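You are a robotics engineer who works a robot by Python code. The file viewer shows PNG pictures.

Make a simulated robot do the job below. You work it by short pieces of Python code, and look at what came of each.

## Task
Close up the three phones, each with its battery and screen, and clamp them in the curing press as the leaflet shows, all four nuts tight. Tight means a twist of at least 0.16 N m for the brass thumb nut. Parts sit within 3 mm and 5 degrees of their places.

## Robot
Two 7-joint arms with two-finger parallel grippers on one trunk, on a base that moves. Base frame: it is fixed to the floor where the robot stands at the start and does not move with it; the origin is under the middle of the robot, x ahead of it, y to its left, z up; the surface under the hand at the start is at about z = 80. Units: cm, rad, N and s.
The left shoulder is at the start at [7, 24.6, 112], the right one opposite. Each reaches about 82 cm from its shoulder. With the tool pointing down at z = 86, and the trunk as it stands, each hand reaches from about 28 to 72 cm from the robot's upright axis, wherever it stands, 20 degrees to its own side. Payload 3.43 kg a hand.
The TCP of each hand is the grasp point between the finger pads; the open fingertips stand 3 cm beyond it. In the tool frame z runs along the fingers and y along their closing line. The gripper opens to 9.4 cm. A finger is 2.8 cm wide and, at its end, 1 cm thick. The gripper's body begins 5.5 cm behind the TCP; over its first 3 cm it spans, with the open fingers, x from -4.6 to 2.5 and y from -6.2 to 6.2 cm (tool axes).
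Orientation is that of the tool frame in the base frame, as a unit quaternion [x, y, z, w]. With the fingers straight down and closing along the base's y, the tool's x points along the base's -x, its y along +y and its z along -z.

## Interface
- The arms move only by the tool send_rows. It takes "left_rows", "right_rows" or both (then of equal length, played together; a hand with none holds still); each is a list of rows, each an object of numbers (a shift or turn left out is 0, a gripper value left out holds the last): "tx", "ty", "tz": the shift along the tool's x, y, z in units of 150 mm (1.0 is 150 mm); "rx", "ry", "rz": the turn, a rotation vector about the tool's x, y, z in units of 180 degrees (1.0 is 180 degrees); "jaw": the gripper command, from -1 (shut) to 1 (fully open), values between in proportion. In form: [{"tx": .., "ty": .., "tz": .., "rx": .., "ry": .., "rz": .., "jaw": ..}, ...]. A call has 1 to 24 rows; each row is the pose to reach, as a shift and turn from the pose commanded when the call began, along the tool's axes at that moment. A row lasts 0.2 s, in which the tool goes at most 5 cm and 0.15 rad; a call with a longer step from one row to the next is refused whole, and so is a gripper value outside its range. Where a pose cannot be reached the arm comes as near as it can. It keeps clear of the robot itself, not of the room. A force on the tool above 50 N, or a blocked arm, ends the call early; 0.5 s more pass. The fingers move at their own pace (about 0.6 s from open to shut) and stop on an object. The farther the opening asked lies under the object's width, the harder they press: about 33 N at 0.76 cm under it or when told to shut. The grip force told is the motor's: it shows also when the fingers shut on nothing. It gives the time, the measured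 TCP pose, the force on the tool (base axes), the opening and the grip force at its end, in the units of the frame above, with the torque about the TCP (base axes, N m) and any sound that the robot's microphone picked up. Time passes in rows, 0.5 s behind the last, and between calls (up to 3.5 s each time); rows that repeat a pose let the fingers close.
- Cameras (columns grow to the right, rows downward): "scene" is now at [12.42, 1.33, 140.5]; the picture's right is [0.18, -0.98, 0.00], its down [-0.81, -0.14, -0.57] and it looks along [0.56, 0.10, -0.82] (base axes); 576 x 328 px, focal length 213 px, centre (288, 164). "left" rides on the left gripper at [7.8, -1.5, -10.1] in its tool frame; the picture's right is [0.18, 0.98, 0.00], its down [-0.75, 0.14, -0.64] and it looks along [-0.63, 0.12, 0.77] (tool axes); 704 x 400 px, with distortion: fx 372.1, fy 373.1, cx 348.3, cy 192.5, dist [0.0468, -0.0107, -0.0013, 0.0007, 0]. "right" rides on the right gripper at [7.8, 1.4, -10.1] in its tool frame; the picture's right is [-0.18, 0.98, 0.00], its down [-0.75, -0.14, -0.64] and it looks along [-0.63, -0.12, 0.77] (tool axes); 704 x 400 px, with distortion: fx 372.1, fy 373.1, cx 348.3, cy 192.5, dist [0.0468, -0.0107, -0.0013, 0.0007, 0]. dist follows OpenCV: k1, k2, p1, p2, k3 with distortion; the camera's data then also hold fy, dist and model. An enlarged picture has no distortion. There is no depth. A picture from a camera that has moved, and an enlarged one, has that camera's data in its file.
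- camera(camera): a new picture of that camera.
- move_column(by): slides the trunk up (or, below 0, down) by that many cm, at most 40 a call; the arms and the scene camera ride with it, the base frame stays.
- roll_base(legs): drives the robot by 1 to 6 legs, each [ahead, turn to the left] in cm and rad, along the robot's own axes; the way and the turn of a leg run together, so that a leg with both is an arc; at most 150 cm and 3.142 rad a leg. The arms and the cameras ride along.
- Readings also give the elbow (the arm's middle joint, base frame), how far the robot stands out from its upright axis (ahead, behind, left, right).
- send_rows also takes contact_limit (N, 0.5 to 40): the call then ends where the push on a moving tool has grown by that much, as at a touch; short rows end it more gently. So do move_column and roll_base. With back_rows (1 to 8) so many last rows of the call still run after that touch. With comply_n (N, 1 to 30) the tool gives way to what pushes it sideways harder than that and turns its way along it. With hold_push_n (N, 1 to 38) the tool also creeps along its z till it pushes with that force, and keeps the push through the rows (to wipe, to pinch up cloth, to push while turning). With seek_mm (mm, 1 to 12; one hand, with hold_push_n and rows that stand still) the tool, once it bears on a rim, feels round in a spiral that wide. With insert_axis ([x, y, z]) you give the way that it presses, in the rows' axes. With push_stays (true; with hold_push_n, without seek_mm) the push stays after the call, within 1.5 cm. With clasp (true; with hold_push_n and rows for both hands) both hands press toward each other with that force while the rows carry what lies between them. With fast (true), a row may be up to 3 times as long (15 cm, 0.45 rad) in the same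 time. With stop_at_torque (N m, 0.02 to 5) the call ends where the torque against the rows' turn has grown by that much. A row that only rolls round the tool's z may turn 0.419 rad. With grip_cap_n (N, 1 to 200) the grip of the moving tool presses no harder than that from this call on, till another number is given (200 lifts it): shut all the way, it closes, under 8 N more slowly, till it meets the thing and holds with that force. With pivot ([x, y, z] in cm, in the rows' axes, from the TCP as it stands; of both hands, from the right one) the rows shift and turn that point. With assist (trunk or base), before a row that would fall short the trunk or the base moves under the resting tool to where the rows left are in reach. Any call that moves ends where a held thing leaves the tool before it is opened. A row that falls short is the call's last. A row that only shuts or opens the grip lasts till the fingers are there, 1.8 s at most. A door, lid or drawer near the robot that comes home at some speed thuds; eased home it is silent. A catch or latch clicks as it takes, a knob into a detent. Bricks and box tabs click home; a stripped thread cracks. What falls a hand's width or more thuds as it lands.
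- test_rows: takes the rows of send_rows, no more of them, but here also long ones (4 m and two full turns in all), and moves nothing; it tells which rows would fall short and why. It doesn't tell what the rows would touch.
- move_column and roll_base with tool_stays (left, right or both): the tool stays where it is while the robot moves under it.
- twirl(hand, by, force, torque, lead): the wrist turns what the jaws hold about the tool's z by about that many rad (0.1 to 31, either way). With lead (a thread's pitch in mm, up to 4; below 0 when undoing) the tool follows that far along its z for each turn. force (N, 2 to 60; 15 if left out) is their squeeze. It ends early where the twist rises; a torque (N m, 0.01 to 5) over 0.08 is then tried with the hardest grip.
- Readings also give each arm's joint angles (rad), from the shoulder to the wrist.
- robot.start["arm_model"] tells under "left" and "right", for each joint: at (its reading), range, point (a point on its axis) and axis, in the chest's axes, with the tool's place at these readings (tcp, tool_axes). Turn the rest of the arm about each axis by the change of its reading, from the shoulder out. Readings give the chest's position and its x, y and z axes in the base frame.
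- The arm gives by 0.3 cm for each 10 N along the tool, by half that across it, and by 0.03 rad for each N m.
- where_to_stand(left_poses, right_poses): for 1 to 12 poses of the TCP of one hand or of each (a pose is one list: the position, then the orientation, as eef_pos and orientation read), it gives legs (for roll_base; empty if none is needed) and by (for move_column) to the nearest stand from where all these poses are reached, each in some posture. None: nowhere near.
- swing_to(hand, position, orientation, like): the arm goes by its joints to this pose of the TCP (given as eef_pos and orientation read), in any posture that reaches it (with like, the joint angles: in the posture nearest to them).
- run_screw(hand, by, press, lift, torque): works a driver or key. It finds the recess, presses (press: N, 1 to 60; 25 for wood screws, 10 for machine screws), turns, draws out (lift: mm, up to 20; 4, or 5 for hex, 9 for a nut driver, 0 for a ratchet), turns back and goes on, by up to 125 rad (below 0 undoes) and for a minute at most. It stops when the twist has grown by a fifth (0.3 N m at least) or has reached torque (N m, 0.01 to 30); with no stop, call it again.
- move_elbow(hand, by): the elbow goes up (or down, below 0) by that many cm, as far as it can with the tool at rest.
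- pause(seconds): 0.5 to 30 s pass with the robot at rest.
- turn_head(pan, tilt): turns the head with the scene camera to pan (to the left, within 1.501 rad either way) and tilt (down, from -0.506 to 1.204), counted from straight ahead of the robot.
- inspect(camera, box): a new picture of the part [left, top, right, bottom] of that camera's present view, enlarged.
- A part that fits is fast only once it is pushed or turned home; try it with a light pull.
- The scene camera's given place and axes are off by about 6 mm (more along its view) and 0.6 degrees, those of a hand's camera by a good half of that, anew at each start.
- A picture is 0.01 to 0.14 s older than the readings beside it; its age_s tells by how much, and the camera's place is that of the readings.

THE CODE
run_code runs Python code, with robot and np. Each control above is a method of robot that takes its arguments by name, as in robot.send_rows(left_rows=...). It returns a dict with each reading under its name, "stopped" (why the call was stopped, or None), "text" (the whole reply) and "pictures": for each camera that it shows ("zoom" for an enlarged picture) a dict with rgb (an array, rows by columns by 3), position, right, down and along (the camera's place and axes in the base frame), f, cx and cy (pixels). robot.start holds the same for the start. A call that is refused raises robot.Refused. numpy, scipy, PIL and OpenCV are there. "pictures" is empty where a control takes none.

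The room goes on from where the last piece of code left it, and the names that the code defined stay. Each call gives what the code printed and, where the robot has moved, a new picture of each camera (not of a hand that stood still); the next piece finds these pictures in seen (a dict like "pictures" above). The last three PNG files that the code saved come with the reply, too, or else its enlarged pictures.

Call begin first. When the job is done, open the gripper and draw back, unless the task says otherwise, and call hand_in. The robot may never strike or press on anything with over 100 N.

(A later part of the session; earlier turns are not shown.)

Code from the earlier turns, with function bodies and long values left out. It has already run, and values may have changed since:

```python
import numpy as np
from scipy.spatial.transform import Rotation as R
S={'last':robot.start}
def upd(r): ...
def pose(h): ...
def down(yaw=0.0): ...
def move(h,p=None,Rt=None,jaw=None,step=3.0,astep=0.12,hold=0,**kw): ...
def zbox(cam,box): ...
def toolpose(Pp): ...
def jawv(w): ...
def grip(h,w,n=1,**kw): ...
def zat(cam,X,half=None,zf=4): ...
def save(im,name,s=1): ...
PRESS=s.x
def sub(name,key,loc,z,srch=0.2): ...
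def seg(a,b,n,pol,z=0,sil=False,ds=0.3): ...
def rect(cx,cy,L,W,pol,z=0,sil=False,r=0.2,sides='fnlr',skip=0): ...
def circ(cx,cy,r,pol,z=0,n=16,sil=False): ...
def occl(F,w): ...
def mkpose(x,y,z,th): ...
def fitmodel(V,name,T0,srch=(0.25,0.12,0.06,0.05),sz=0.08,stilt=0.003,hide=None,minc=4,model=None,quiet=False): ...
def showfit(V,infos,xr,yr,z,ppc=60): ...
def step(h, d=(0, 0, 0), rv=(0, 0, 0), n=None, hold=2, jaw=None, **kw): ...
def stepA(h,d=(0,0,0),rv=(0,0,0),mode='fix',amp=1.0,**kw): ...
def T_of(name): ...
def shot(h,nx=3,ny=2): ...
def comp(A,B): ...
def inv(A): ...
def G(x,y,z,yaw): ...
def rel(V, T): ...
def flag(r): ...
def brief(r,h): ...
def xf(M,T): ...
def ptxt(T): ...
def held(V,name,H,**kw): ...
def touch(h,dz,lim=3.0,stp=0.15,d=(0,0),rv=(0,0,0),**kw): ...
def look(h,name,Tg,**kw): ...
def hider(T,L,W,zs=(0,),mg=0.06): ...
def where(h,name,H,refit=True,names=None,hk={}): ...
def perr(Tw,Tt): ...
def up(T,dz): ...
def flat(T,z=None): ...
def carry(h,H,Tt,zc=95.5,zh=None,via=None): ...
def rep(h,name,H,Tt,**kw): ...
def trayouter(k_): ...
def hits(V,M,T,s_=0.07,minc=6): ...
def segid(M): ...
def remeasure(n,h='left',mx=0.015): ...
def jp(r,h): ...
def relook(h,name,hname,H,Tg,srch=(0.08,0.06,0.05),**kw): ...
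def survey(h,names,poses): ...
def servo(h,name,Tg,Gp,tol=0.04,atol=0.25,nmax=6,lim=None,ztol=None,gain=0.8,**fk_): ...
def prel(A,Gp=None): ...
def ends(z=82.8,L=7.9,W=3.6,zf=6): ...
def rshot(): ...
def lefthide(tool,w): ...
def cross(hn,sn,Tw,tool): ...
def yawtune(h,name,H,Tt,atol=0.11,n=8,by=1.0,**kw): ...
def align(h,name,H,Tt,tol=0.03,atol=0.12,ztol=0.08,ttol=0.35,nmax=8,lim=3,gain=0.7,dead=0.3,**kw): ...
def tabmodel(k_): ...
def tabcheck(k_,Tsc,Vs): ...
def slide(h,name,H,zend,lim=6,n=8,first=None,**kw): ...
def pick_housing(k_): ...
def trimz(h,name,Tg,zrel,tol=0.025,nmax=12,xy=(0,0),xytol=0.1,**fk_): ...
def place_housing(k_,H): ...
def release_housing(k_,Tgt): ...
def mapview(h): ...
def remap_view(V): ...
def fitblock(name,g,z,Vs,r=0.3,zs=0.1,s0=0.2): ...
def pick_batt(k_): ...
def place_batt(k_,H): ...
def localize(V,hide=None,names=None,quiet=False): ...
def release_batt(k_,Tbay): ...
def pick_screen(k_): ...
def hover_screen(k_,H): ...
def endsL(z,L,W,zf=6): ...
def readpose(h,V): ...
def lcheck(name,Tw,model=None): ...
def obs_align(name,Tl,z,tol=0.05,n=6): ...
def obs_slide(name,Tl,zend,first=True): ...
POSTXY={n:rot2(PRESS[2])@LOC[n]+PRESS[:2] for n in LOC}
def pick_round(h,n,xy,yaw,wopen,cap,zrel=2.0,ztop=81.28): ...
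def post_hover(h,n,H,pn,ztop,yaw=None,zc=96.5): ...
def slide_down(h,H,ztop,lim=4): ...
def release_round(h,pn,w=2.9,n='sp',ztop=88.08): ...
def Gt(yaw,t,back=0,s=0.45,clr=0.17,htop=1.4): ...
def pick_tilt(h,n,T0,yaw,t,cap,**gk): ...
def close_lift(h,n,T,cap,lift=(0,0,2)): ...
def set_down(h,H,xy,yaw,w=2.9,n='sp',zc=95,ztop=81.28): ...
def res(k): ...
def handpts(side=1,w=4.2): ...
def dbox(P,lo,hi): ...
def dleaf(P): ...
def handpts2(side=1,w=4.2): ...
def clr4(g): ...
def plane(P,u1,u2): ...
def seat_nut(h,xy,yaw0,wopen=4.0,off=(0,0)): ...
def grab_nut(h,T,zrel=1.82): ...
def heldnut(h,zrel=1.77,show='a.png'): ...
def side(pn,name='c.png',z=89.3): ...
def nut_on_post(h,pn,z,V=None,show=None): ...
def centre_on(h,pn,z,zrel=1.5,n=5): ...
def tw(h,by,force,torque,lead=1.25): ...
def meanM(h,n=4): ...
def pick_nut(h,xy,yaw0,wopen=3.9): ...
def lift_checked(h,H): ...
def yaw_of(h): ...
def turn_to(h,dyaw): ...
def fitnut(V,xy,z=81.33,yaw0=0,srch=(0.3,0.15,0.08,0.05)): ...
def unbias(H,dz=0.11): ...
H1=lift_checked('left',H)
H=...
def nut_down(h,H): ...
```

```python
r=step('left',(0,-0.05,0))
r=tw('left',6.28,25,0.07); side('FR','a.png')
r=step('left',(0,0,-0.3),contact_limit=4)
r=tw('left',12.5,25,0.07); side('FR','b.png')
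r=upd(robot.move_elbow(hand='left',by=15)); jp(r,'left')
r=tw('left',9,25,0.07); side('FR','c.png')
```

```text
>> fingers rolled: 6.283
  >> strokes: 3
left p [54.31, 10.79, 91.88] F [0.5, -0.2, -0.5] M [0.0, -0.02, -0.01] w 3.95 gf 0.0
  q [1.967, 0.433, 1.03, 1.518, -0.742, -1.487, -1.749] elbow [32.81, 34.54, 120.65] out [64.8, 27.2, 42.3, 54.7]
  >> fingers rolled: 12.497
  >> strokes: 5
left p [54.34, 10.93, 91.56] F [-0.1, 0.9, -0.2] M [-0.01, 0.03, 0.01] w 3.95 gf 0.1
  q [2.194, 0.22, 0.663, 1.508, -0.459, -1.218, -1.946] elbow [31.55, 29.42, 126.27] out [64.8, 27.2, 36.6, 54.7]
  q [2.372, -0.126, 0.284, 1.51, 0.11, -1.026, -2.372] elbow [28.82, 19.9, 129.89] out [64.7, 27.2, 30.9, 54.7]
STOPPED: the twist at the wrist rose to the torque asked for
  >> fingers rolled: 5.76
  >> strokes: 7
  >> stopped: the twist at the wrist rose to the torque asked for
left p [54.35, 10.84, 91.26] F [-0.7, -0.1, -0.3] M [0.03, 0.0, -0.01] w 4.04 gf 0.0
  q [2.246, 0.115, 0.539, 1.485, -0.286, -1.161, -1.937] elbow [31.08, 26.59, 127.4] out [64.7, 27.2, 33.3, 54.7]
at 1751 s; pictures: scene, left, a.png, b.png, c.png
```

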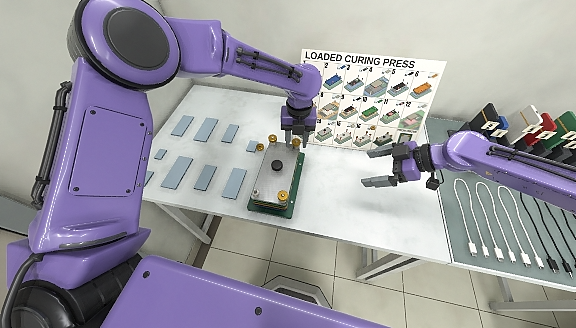

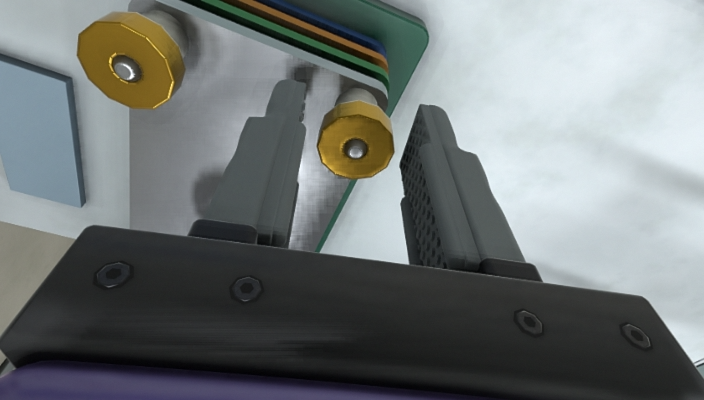

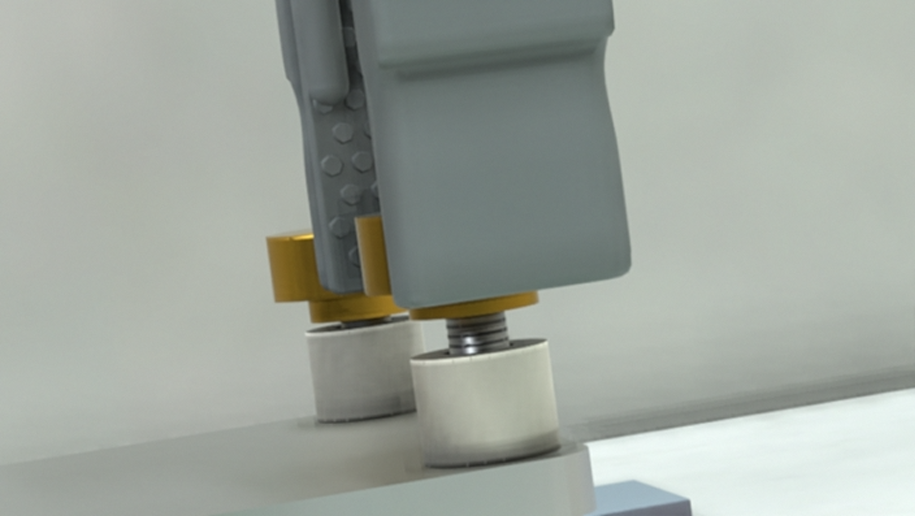

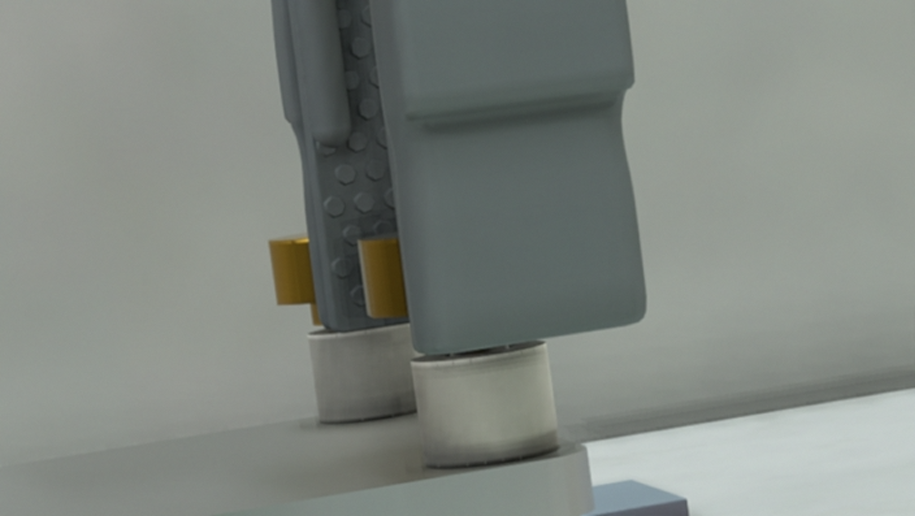

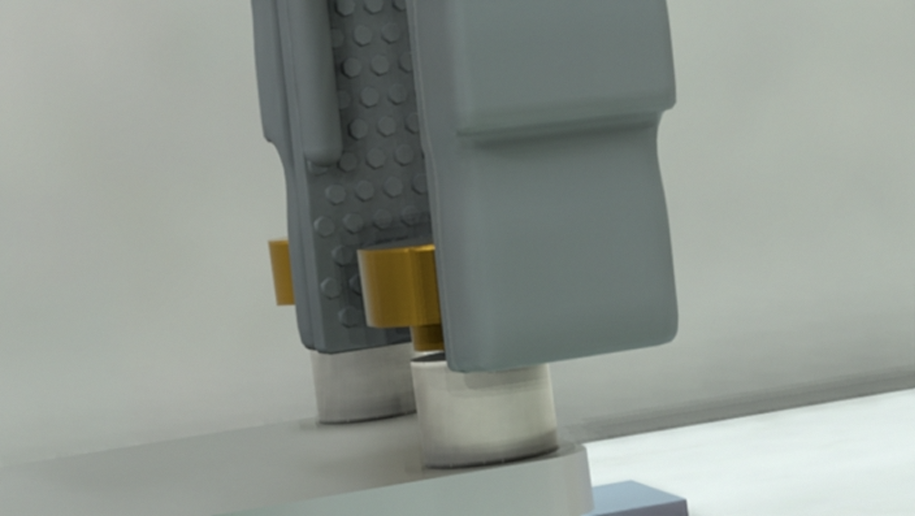

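```python
r=step('left',(0,0,5.5),n=5,hold=1,contact_limit=4); side('FR')
r=turn_to('left',(-87-yaw_of('left'))%360); jp(r,'left'); print(yaw_of('left'))
T1=mkpose(55.55,24.28,81.28,0); gk=dict(htop=1.4,s=0.9,clr=0.12)
def clr1(g):
    P=g[1].apply(handpts2(-1,3.9))+g[0]; Q=(P-[PRESS[0],PRESS[1],0])@R.from_euler('z',PRESS[2],degrees=True).as_matrix()
    return 'stack %.1f nuts %.1f base %.1f block %.2f'%(dbox(Q,np.array([-10.8,-5.3,80]),np.array([10.8,5.3,86.7])),dbox(Q,np.array([8,2.4,80]),np.array([10.8,5.2,89.8])),dbox(Q,np.array([-12.2,-6.6,80]),np.array([12.2,6.6,81.3])),dbox(P,np.array([53,25.6,79]),np.array([58.5,29,80.55])))
for b in(0,3,6,10): print(b,clr1(comp(T1,Gt(-87,20,b,**gk))))
g10=comp(T1,Gt(-87,20,11,**gk)); g5=comp(T1,Gt(-87,20,5,**gk))
r=move('left',[g10[0][0],g10[0][1],97],jaw=jawv(3.9)); r=move('left',g10[0],g10[1],step=1.5,astep=0.08,contact_limit=4); r=move('left',g5[0],g5[1],step=1,hold=1,contact_limit=3); jp(r,'left')
V=shot('left'); T,info=fitnut(V,(55.55,24.28),z=81.28,yaw0=3)
c=T[0]; save(showfit(V,[info],(c[0]-4,c[0]+4),(c[1]-4,c[1]+4),c[2],80),'a.png')
```

```text
q [2.459, -0.075, 0.309, 1.496, 0.187, -1.161, -0.84] elbow [27.33, 21.72, 132.05] out [60.8, 27.2, 30.9, 54.7]
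-86.82505634473529
0 stack 2.0 nuts 2.1 base 0.7 block 0.75
3 stack 3.0 nuts 3.1 base 3.0 block 2.27
6 stack 4.1 nuts 4.2 base 6.0 block 5.09
10 stack 6.5 nuts 5.6 base 10.0 block 8.85
  q [2.278, 0.459, 0.211, 1.536, 0.098, -0.937, -1.367] elbow [28.95, 36.88, 126.55] out [60.3, 27.2, 43.8, 54.7]
nut [55.641 24.15  81.304] yaw 11.5 score 32.2 / 60
at 1761 s; pictures: scene, left, c.png, a.png
```

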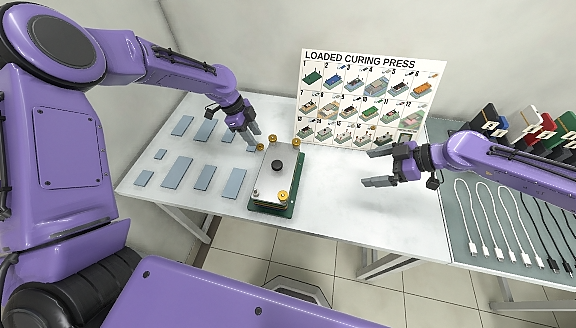

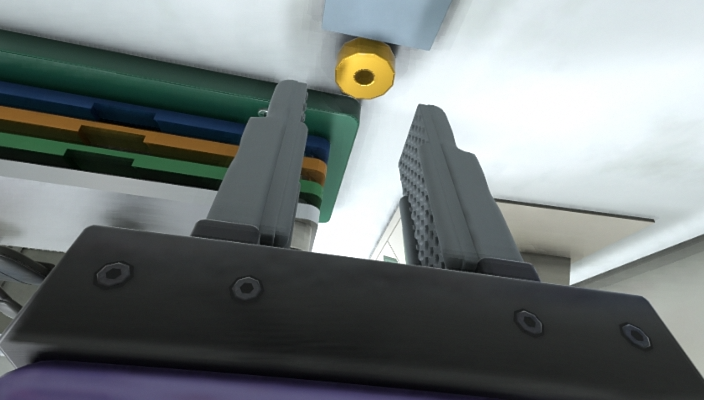

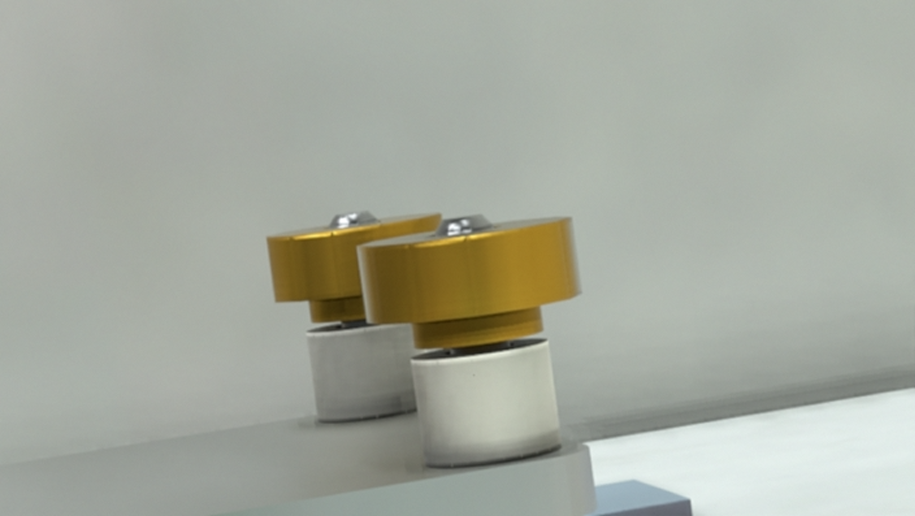

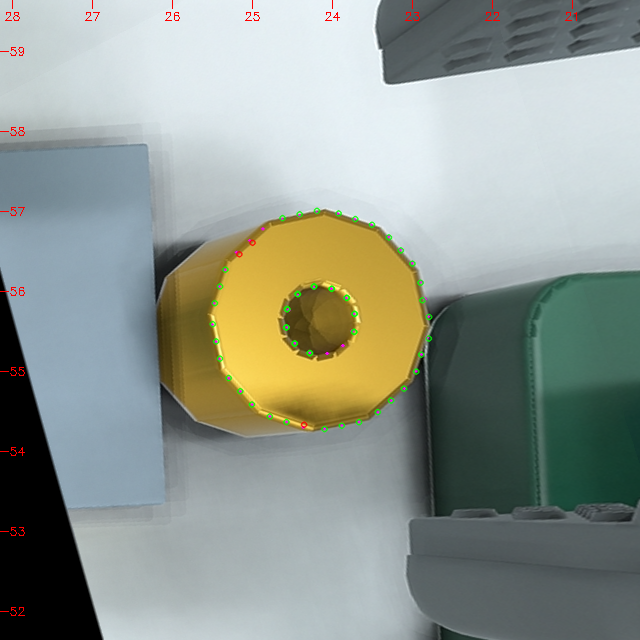

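```python
gk=dict(htop=1.4,s=0.7,clr=0.15); r=grip('left',3.6,2)
for b in(2.2,0.6,0):
    V=shot('left'); T,info=fitnut(V,T[0][:2],z=81.28,yaw0=12); tp=toolpose(V['full']); g=comp(mkpose(T[0][0],T[0][1],81.28,0),Gt(-87,20,b,**gk))
    r=step('left',g[0]-tp[0],rv=(g[1]*tp[1].inv()).as_rotvec(),n=6,contact_limit=3); brief(r,'left')
    if r['stopped']: break
V=shot('left'); T,info=fitnut(V,T[0][:2],z=81.28,yaw0=12); print(prel(rel(V,mkpose(*T[0],0))),Gt(-87,20,0,**gk)[0])
save(zat('left',T[0],zf=3),'a.png')
```

```text
nut [55.642 24.138 81.298] yaw 12.5 score 32.0 / 60
left p [55.53, 25.28, 85.65] F [0.3, -0.2, 0.5] M [0.0, 0.02, -0.01] w 3.65 gf 0.0
nut [55.716 24.234 81.292] yaw 11.9 score 37.3 / 60
left p [55.82, 24.67, 84.02] F [-0.7, -0.2, -0.7] M [-0.03, 0.0, 0.0] w 3.65 gf 0.0
nut [55.685 24.17  81.331] yaw 11.5 score 35.8 / 60
left p [55.75, 24.35, 83.37] F [0.0, 0.5, -0.6] M [0.04, 0.0, -0.02] w 3.65 gf 0.0
nut [55.716 24.184 81.307] yaw 11.1 score 41.4 / 60
pos [-0.055 0.273 2.002] rot [-14.94 -16.31 -86.09] [-0.01849668  0.35293769  2.12308147]
at 1767 s; pictures: scene, left, a.png
```

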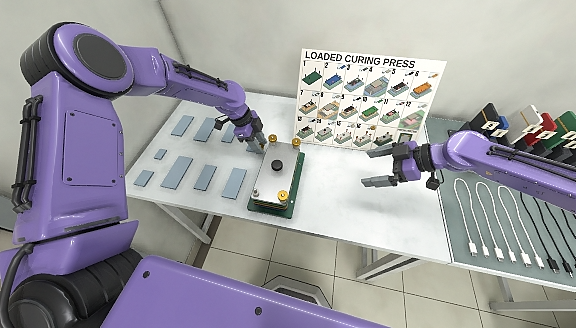

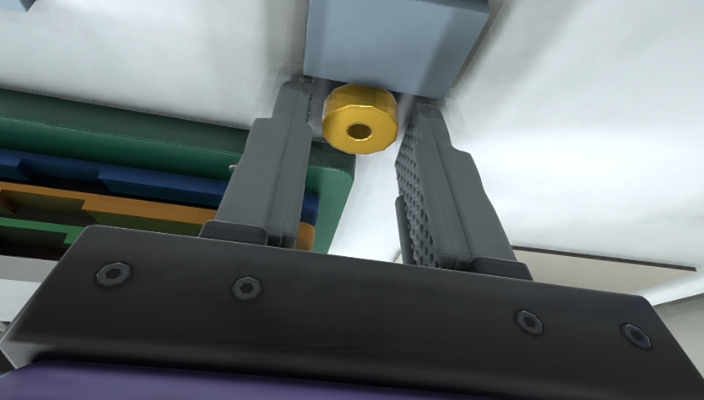

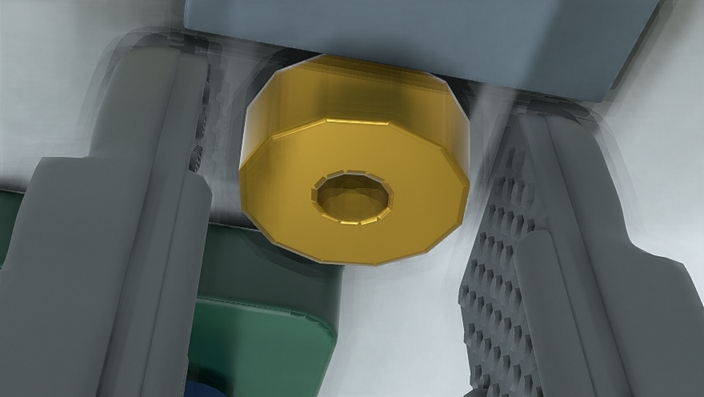

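```python
r=grip('left',0,2,grip_cap_n=15); r=grip('left',0,2,grip_cap_n=200); r=grip('left',0,2); brief(r,'left')
pg=pose('left'); H=comp(inv(pg),mkpose(55.7,24.15,81.28,0)); a=zbox('left',[268,70,444,170])['rgb']
r=step('left',(0,-0.05,1.5),n=5,hold=2,contact_limit=5); r=upd(robot.pause(seconds=1.5)); brief(r,'left'); b=zbox('left',[268,70,444,170])['rgb']
save(np.vstack([a,b]),'a.png')
```

```text
left p [55.8, 24.34, 83.37] F [0.5, -0.4, -1.1] M [-0.03, 0.0, 0.03] w 2.55 gf 32.7
left p [55.61, 24.35, 84.9] F [-0.9, 0.4, 0.4] M [0.0, -0.01, 0.05] w 2.55 gf 31.7
at 1773 s; pictures: scene, left, a.png
```

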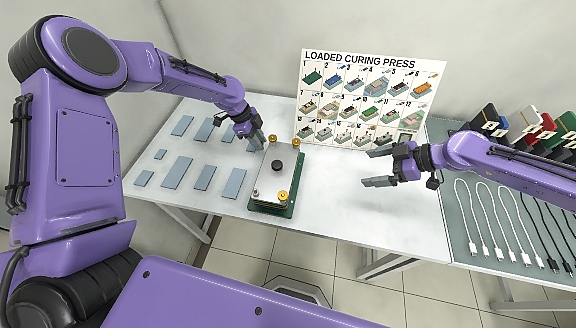

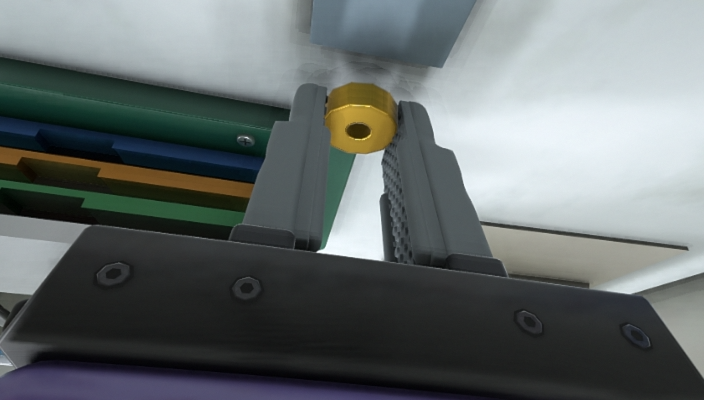

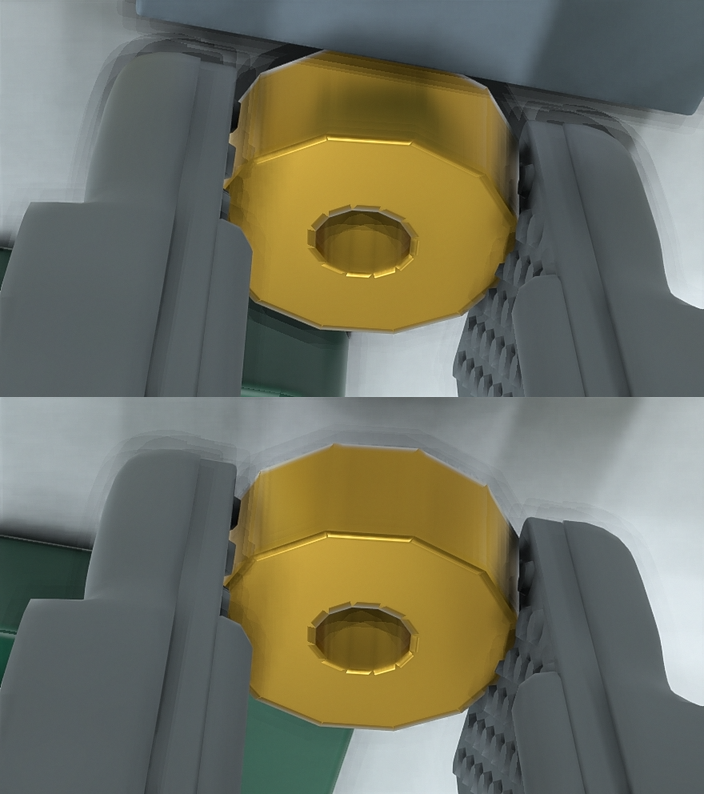

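```python
r=move('left',[55.6,30.5,85.0],step=1.2,contact_limit=4)
r=set_down('left',H,(49.3,31),0,zc=85.0)
r=grip('left',3.9,3); r=step('left',(0,0.3,3),n=5,hold=1,contact_limit=4)
V=shot('left'); T,info=fitnut(V,(49.3,31),z=81.28,yaw0=3)
r=move('left',[49.3,31.5,94],step=2.5); yw=T[1].as_euler('ZYX',degrees=True)[0]; r=move('left',[49.3,31,95],down(yw),astep=0.12)
H=pick_nut('left',T[0][:2],yw)
```

```text
q [2.375, 0.614, 0.075, 1.742, -0.033, -0.799, -1.489] elbow [25.49, 41.31, 126.15] out [56.4, 27.2, 48.2, 54.7]
[49.27 30.93 82.26]
STOPPED: stopped in row 16 (left hand): the force on the tool changed by as much as was asked; the commanded pose now l
left p [49.39, 31.24, 83.4] F [-0.4, 0.3, 0.1] M [0.03, 0.01, 0.04] w 2.55 gf 31.6
[49.29 31.05 81.31]
nut [49.473 30.963 81.324] yaw 11.3 score 24.5 / 60
  q [2.417, -0.07, -0.216, 1.815, 0.524, -0.754, 0.005] elbow [28.04, 23.28, 131.01] out [56.4, 27.2, 36.0, 54.7]
nut [49.335 30.979 81.417] yaw 10.7 score 40.9 / 60
nut [49.315 30.938 81.413] yaw 11.2 score 44.2 / 60
   off [0.046 0.031 3.716]
nut [49.305 30.946 81.369] yaw 12.3 score 44.0 / 60
   off [-0.012  0.009  2.071]
nut [49.217 30.968 81.32 ] yaw 12.1 score 43.5 / 60
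   off [0.011 0.007 1.943]
nut [49.219 30.967 81.322] yaw 12.4 score 44.7 / 60
   off [0.011 0.011 1.953]
nut [49.217 30.965 81.316] yaw 11.9 score 44.9 / 60
   off [0.014 0.012 1.949]
nut [49.309 30.914 81.4  ] yaw 12.6 score 42.9 / 60
   off [0.077 0.131 1.864]
nut [49.312 30.903 81.425] yaw 11.6 score 41.5 / 60
   off [-0.009 -0.012  1.875]
left p [49.37, 30.71, 83.28] F [-0.8, -0.5, 0.2] M [0.03, -0.03, 0.0] w 2.52 gf 32.8
held pos [-0.062 0.016 1.873] rot [-0.00 -0.00 -1.41] score 21.9 / 42
left p [49.41, 30.61, 84.06] F [-0.3, 1.0, -0.5] M [-0.01, -0.01, -0.01] w 2.52 gf 32.9
held pos [-0.067 0.017 1.873] rot [0.00 -0.00 -1.83] score 19.8 / 42
at 1805 s; pictures: scene, left, a.png
```

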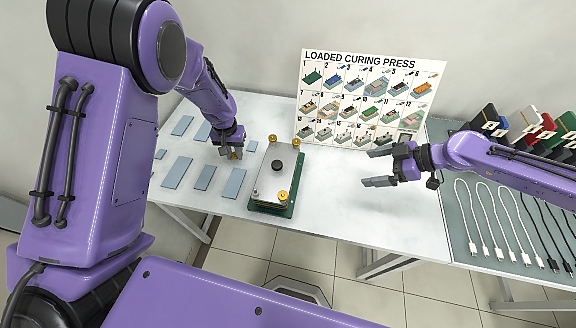

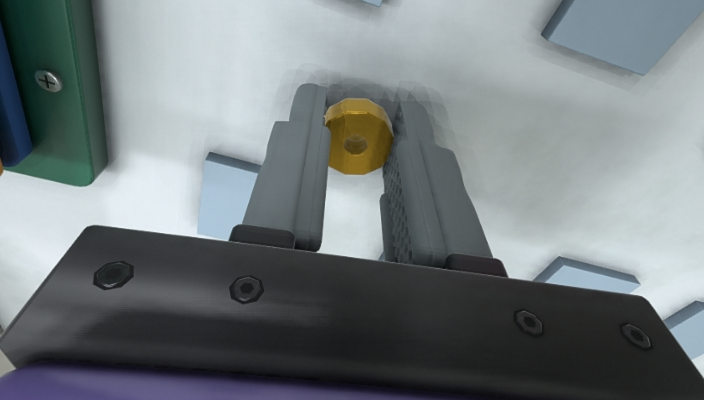

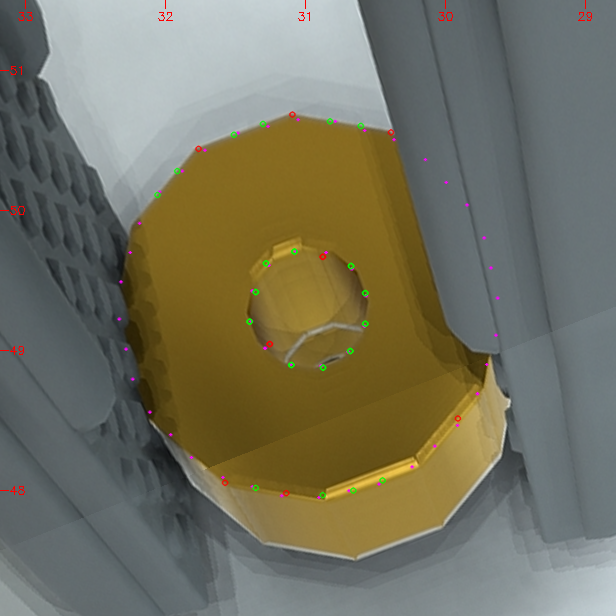

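```python
H1=lift_checked('left',H)
if H1 is not None:
    H=unbias(H1); print(H[0]); V,Tw,Tt=post_hover('left','nut',H,'NL',91.45,zc=94.5); jp(S['last'],'left'); brief(S['last'],'left')
    r=move('right',[47,-12,91],down(112)*R.from_euler('y',-48,degrees=True),step=2); jp(r,'right')
    save(zat('left',[*POSTXY['NL'],90],zf=3),'b.png'); side('NL')
```

```text
held pos [-0.068 0.020 1.872] rot [0.00 -0.00 -1.55] score 22.5 / 42
w 2.52
held pos [-0.074 0.013 1.867] rot [0.00 -0.00 -2.79] score 23.0 / 43
w 2.52
held pos [-0.072 0.016 1.864] rot [0.00 0.00 -3.01] score 24.5 / 43
w 2.52
[-1.45062365e-01  1.56545166e-03  1.97366947e+00]
[2.958, 0.035, 0.264, 2.374, 0.033, -0.702, 0.546] [14.99, 25.02, 139.26]
  vis [-0.092  0.157  0.964] [ 0.21 -0.06 -0.26] read [0.09 0.25 0.99] map (129, array([0.016, 0.003, 0.009]))
  vis [-0.034 -0.057  0.007] [ 0.26 -0.1  -0.28] read [ 0.1  -0.08  0.04] map (118, array([0.015, 0.003, 0.008]))
  vis [-0.044 -0.045  0.015] [ 0.24 -0.12 -0.26] read [ 0.1  -0.07  0.05] map (118, array([0.015, 0.003, 0.008]))
  vis [-0.056  0.043 -0.015] [ 0.23 -0.05 -0.25] read [0.2  0.1  0.02] map (116, array([0.016, 0.003, 0.008]))
  vis [-0.247 -0.013 -0.103] [ 0.24 -0.13 -0.25] read [ 0.03 -0.02  0.03] map (119, array([0.016, 0.003, 0.008]))
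  q [2.929, 0.019, 0.267, 2.379, 0.023, -0.656, 0.539] elbow [15.56, 24.39, 138.69] out [56.4, 27.2, 30.9, 54.7]
left p [34.98, 17.39, 93.54] F [-0.3, 0.5, -0.3] M [0.02, 0.01, 0.02] w 2.52 gf 33.5
  q [1.874, 0.836, 0.967, 1.693, -0.133, -1.216, -1.3] elbow [27.76, -44.2, 115.93] out [58.3, 27.2, 30.9, 52.4]
at 1816 s; pictures: scene, right, left, a.png, b.png, c.png
```

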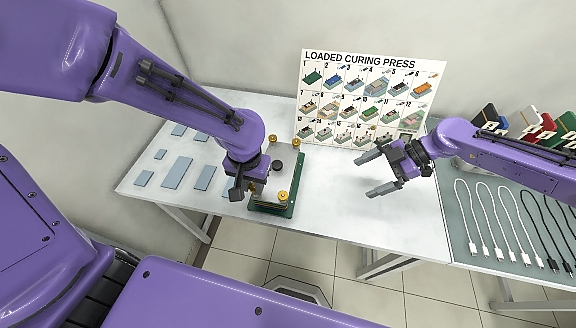

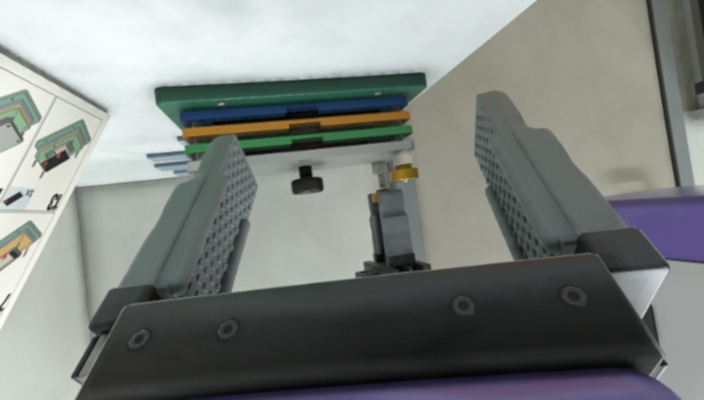

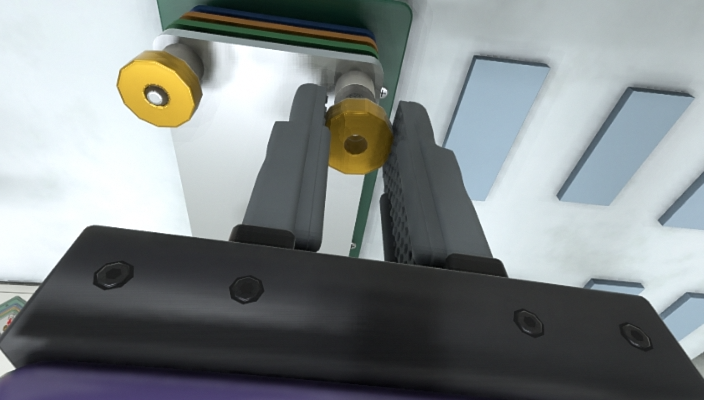

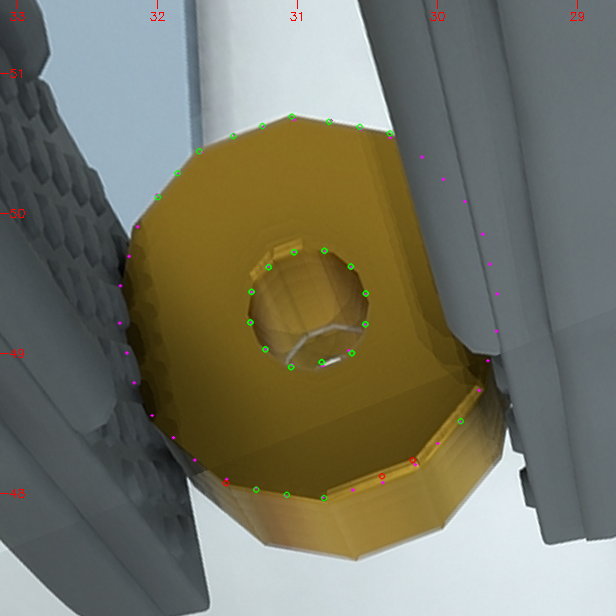

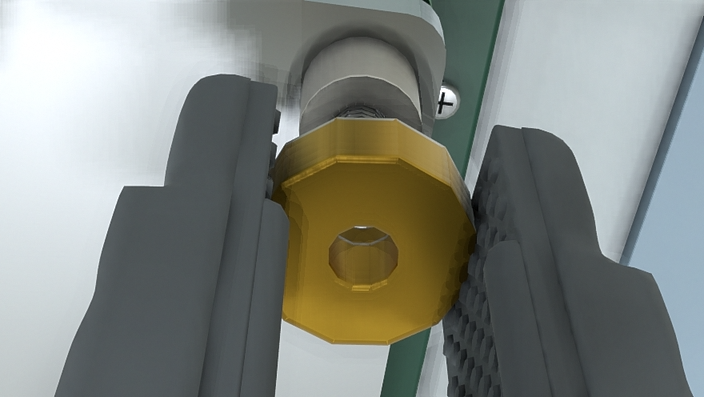

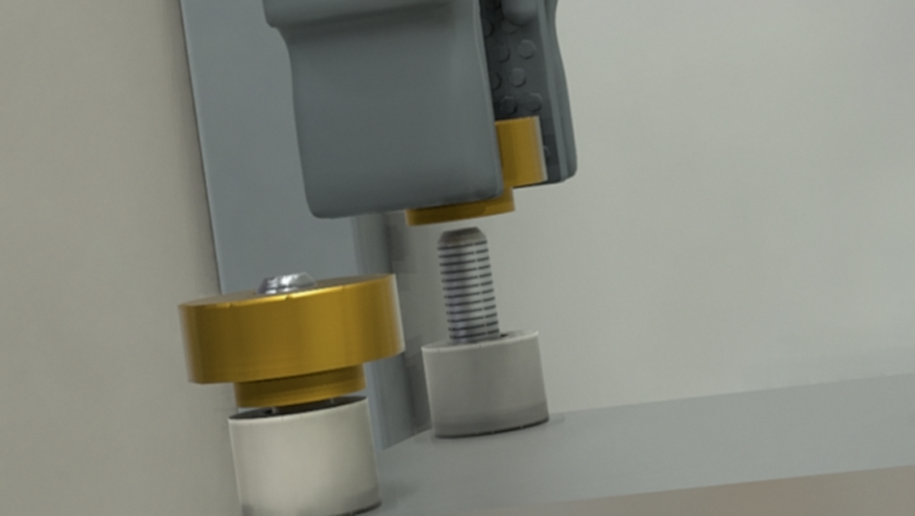

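```python
z=nut_down('left',H)
save(zat('left',[*POSTXY['NL'],90],zf=4),'b.png'); side('NL')
```

```text
left p [34.9, 17.39, 92.52] F [-0.5, 2.6, 1.0] M [0.07, 0.01, 0.03] w 2.52 gf 32.8
nut top [35.04508604 17.39435219 90.54633644]
STOPPED: stopped in row 7 (left hand): the force on the tool changed by as much as was asked; the commanded pose now li
left p [34.9, 17.46, 92.2] F [-0.2, 1.5, -0.8] M [0.05, 0.01, 0.01] w 2.52 gf 32.7
nut top [35.04900144 17.45644215 90.22662658]
(array([ 0.16,  1.23, -1.42]), array([ 0.01 ,  0.02 , -0.005]))
at 1824 s; pictures: scene, left, b.png, c.png
```

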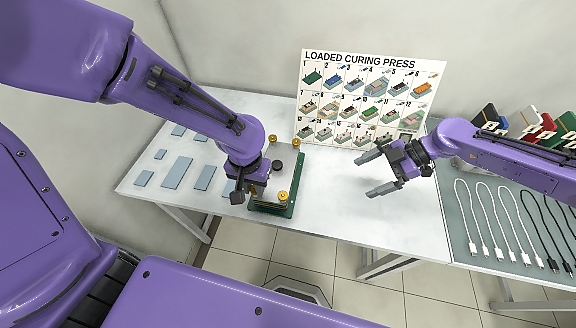

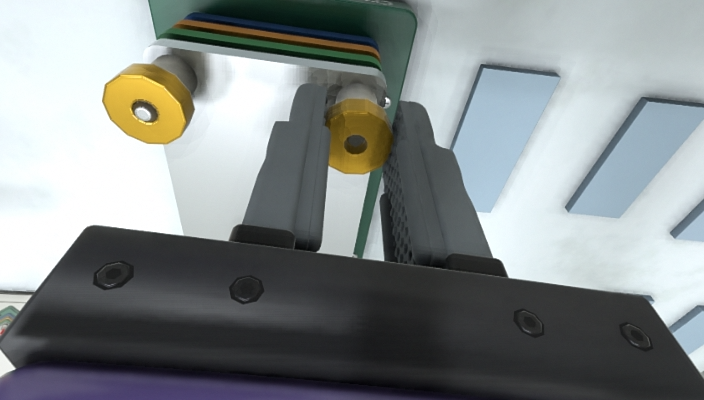

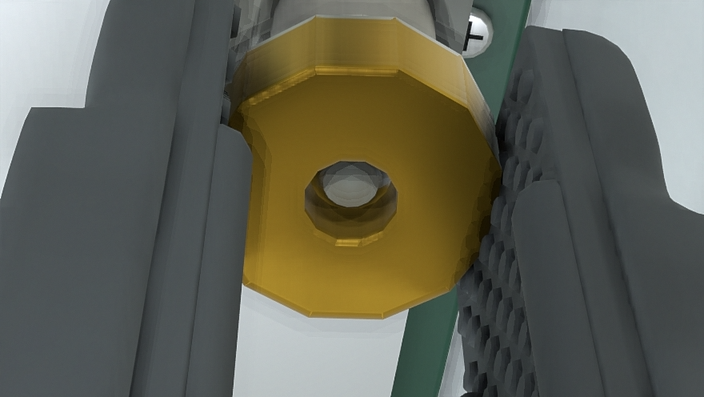

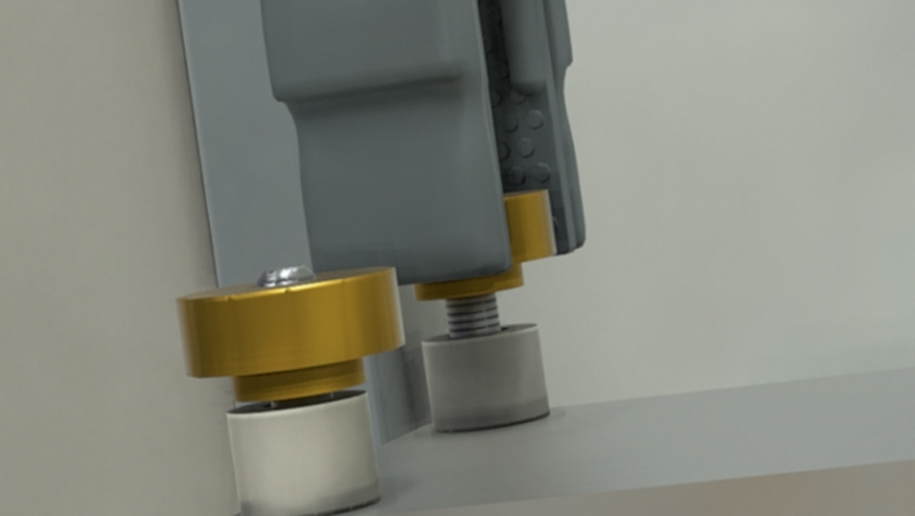

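```python
rows=[dict(rz=0.15*i/np.pi,tz=0.003*i/15) for i in range(1,9)]
r=upd(robot.send_rows(left_rows=rows,pivot=[float(H[0][0]),float(H[0][1]),0],stop_at_torque=0.1)); flag(r); brief(r,'left')
r=grip('left',3.9,3)
T=centre_on('left','NL',90.12,zrel=1.6,n=4)
r=tw('left',11,25,0.07); side('NL','a.png')
r=upd(robot.move_elbow(hand='left',by=20)); jp(r,'left')
r=tw('left',11,25,0.07); side('NL','b.png')
```

```text
left p [35.01, 17.58, 92.2] F [-2.1, 0.4, 0.4] M [-0.01, 0.24, -0.01] w 2.52 gf 33.1
nut [35.099 17.661 90.197] yaw -0.2 tool-nut [0.008 0.076 1.877] score 33.3 / 60
nut [35.05  17.523 90.169] yaw -0.2 tool-nut [ 0.034 -0.048  1.732] score 34.8 / 60
  >> fingers rolled: 10.996
  >> strokes: 5
left p [35.13, 17.54, 91.68] F [0.2, 0.6, 0.5] M [-0.01, 0.03, 0.01] w 4.02 gf 0.0
  q [2.712, 0.457, 0.412, 2.381, -0.717, -0.843, -1.546] elbow [20.3, 36.54, 134.14] out [58.3, 27.2, 43.6, 52.4]
  q [2.84, 0.127, 0.29, 2.382, -0.253, -0.609, -2.032] elbow [18.23, 27.62, 138.13] out [58.3, 27.2, 33.6, 52.5]
  >> fingers rolled: 10.996
  >> strokes: 5
left p [35.0, 17.51, 91.4] F [0.1, -0.8, 0.7] M [0.02, -0.01, 0.04] w 4.02 gf 0.1
  q [2.56, 0.696, 0.548, 2.374, -0.873, -1.079, -2.925] elbow [21.63, 42.1, 129.43] out [58.3, 27.2, 49.7, 52.4]
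at 1903 s; pictures: scene, left, a.png, b.png
```

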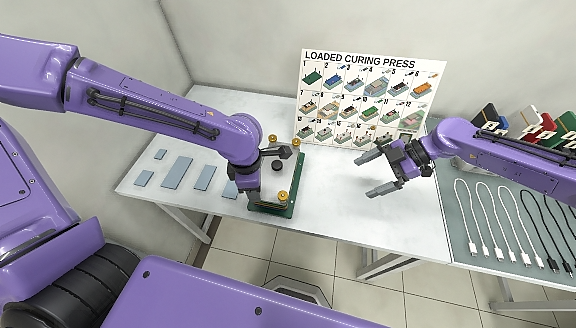

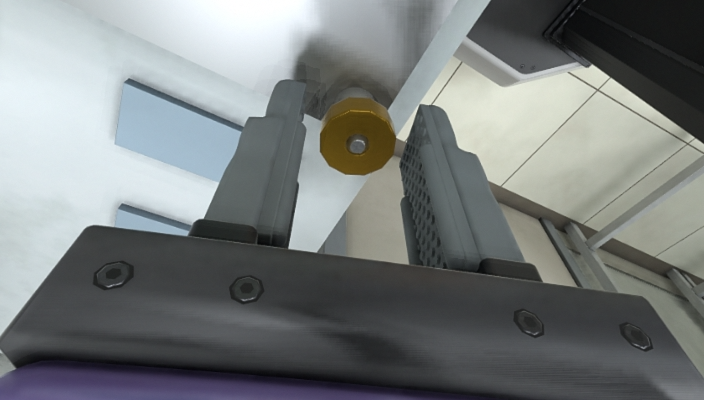

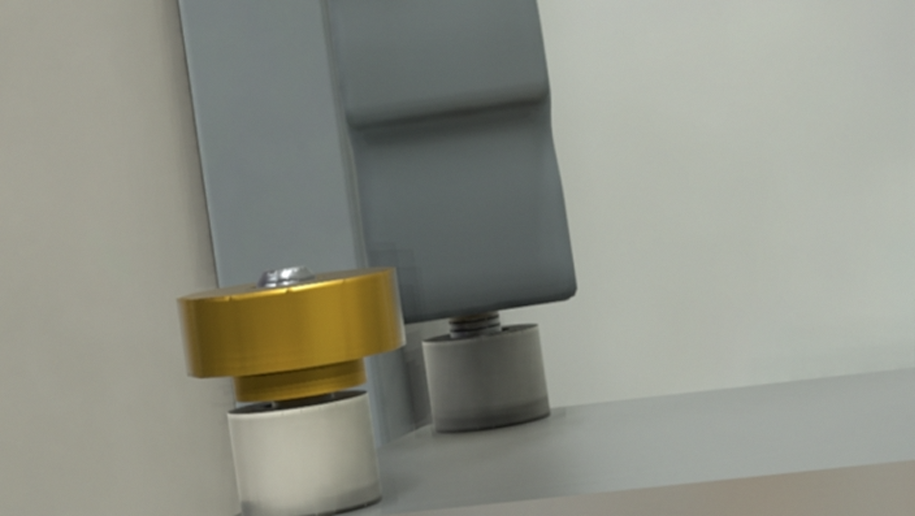

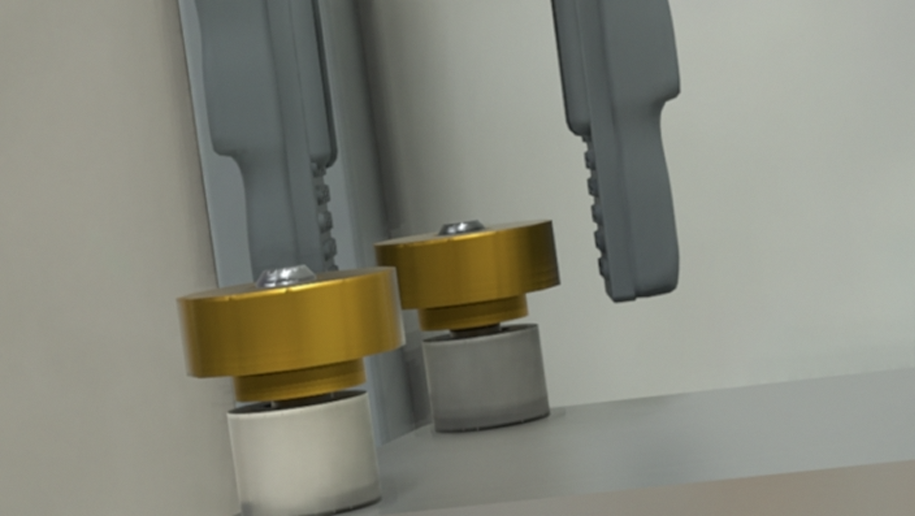

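```python
def go_nut(h,pn,yaw=20):
    p,_=pose(h)
    if p[2]<94: r=step(h,(0,0,95.5-p[2]),n=5,contact_limit=4)
    j7=S['last'][h+'_joint angles'][6]; dy=(yaw-yaw_of(h)+180)%360-180
    if j7+np.radians(dy)<-1.0: dy+=360
    if abs(dy)>3: r=turn_to(h,dy)
    r=move(h,[*POSTXY[pn],95.5],down(yaw),jaw=jawv(3.9),step=2.5); r=upd(robot.move_elbow(hand=h,by=15)); 
    r=move(h,[*POSTXY[pn],93.6],hold=1,contact_limit=4); jp(r,h)
    V=shot(h); T,info=fitnut(V,POSTXY[pn],z=89.65,yaw0=yaw); yw=T[1].as_euler('ZYX',degrees=True)[0]
    for it in range(7):
        tp=toolpose(V['full']); e=T[0]+[0,0,1.4]-tp[0]; rv=(down(yw)*tp[1].inv()).as_rotvec(); print('   e',e.round(2),np.degrees(rv).round(1))
        if np.abs(e[:2]).max()<0.07 and abs(e[2])<0.2 and it>0: break
        r=step(h,e*(1 if np.abs(e).max()>0.3 else 0.65),rv=rv*(it==0),contact_limit=4)
        V=shot(h); T,info=fitnut(V,T[0][:2],z=89.65,yaw0=yw)
    return T
def tighten(h,target=0.23,coarse=0.0):
    F0,M0=meanM(h,5); print('free',F0,M0)
    r=grip(h,0,2,grip_cap_n=15); r=grip(h,0,2,grip_cap_n=200); r=grip(h,0,2); brief(r,h)
    bx=[268,95,444,195]; a=zbox(h,bx)['rgb']; y0=yaw_of(h); log=[]
    if coarse:
        n=min(24,int(np.ceil(coarse/0.08))); r=upd(robot.send_rows(**{h+'_rows':[dict(rz=coarse*i/n/np.pi,tz=0.02*coarse*i/n/15) for i in range(1,n+1)]},stop_at_torque=0.09)); flag(r)
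    for i in range(16):
        F,M=meanM(h,5); m=M[2]; ang=np.radians((y0-yaw_of(h)+180)%360-180); log.append((ang,m)); print('  turned %.3f  Mz %.3f'%(ang,m),F,S['last'][h+'_gripper_width'])
        if m>target-0.008: break
        r=step(h,rv=(0,0,-float(np.clip((target-m)*0.45,0.02,0.06))),n=1,hold=2)
    b=zbox(h,bx)['rgb']; save(np.vstack([a,b]),'a.png'); return log
T=go_nut('left','NL',yaw=50)
LOG={}; LOG['NL']=tighten('left',0.23,coarse=1.9)
```

```text
q [2.908, 0.126, 0.286, 2.377, -0.14, -0.695, 1.564] elbow [16.23, 27.6, 138.48] out [58.3, 27.2, 33.5, 52.4]
nut [35.005 17.512 89.705] yaw 56.7 score 37.0 / 60
   e [ 0.05 -0.11 -2.53] [ 0.3 -0.2  7. ]
nut [34.947 17.535 89.675] yaw 57.5 score 35.9 / 58
   e [-0.06 -0.01  0.03] [-0.1  0.1 -0.1]
free [0.09 0.04 0.07] [-0.014 -0.014 -0.004]
left p [35.01, 17.33, 91.04] F [-0.9, -0.6, 0.6] M [-0.01, 0.06, 0.0] w 2.6 gf 31.6
STOPPED: stopped in row 20 (left hand): the torque grew by the amount asked; the commanded pose is now the measured one
  turned 1.421  Mz -0.114 [-0.74  0.34  0.32] 2.49
  turned 1.469  Mz 0.170 [-0.36  0.14  0.27] 2.49
  turned 1.493  Mz 0.150 [-0.49  0.18  0.2 ] 2.49
  turned 1.532  Mz 0.184 [-2.91 -0.54  0.  ] 2.49
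  turned 1.553  Mz 0.202 [-0.44  0.07  0.19] 2.49
  turned 1.572  Mz 0.204 [-0.36  0.1   0.26] 2.49
  turned 1.591  Mz 0.222 [-2.6  -0.12  3.16] 2.49
  turned 1.612  Mz 0.228 [-2.72 -0.05  3.03] 2.49
at 1947 s; pictures: scene, left, a.png
```

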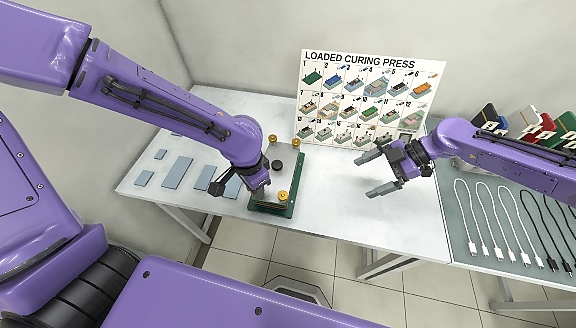

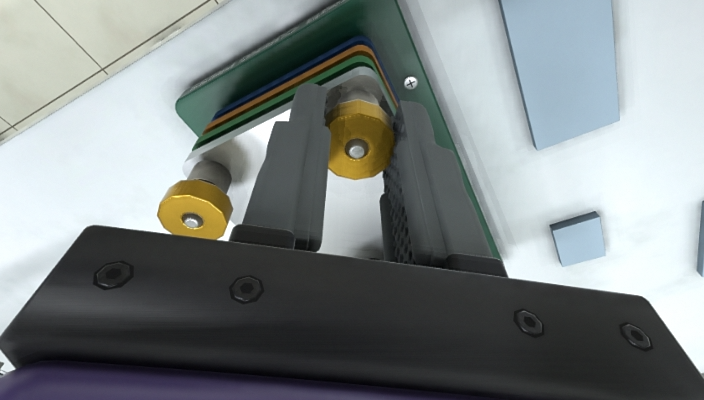

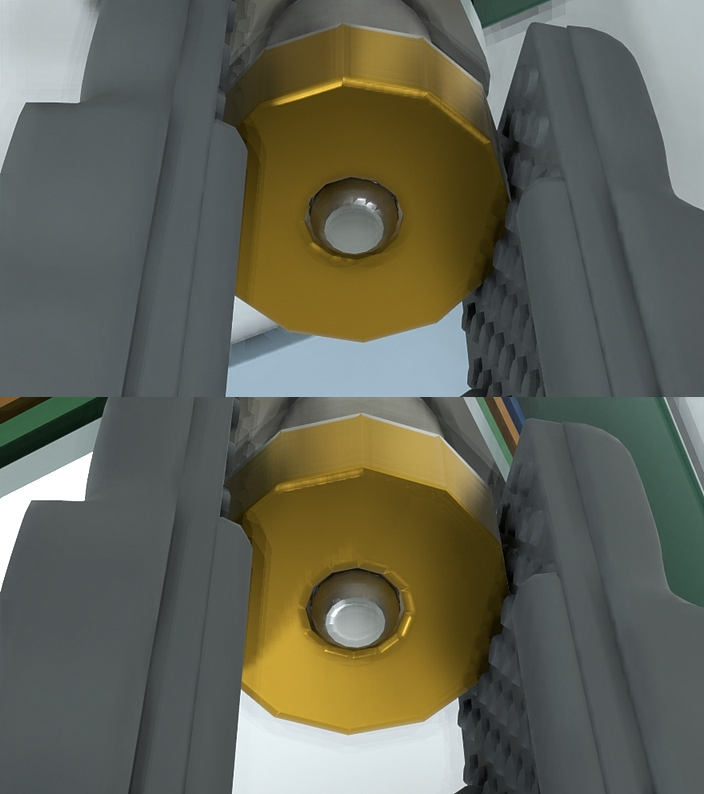

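```python
r=grip('left',3.9,3); brief(r,'left')
T=go_nut('left','FR',yaw=10)
LOG['FR']=tighten('left',0.23)
```

```text
left p [35.19, 17.38, 91.16] F [-0.5, -0.2, 0.1] M [-0.01, -0.01, 0.02] w 3.93 gf 0.0
  q [2.381, 0.007, 0.396, 1.531, -0.052, -1.082, 0.963] elbow [28.85, 23.61, 130.72] out [60.3, 27.2, 30.9, 52.4]
nut [54.052 10.822 89.72 ] yaw 5.1 score 46.8 / 60
   e [ 0.09 -0.23 -2.33] [-0.1 -0.1 -4.7]
nut [54.176 10.846 89.726] yaw 4.3 score 47.1 / 60
   e [-0.13 -0.02 -0.07] [-0.1  0.  -0.2]
nut [54.096 10.75  89.732] yaw 5.1 score 45.3 / 60
   e [-0.05  0.04 -0.08] [-0.1  0.1 -0.1]
free [0.11 0.05 0.16] [-0.002  0.008 -0.004]
left p [54.14, 10.76, 91.1] F [-2.4, 3.1, 0.8] M [-0.06, -0.01, 0.23] w 2.56 gf 31.9
  turned 0.000  Mz 0.232 [-1.23  2.94  0.64] 2.56
at 1966 s; pictures: scene, left, a.png
```

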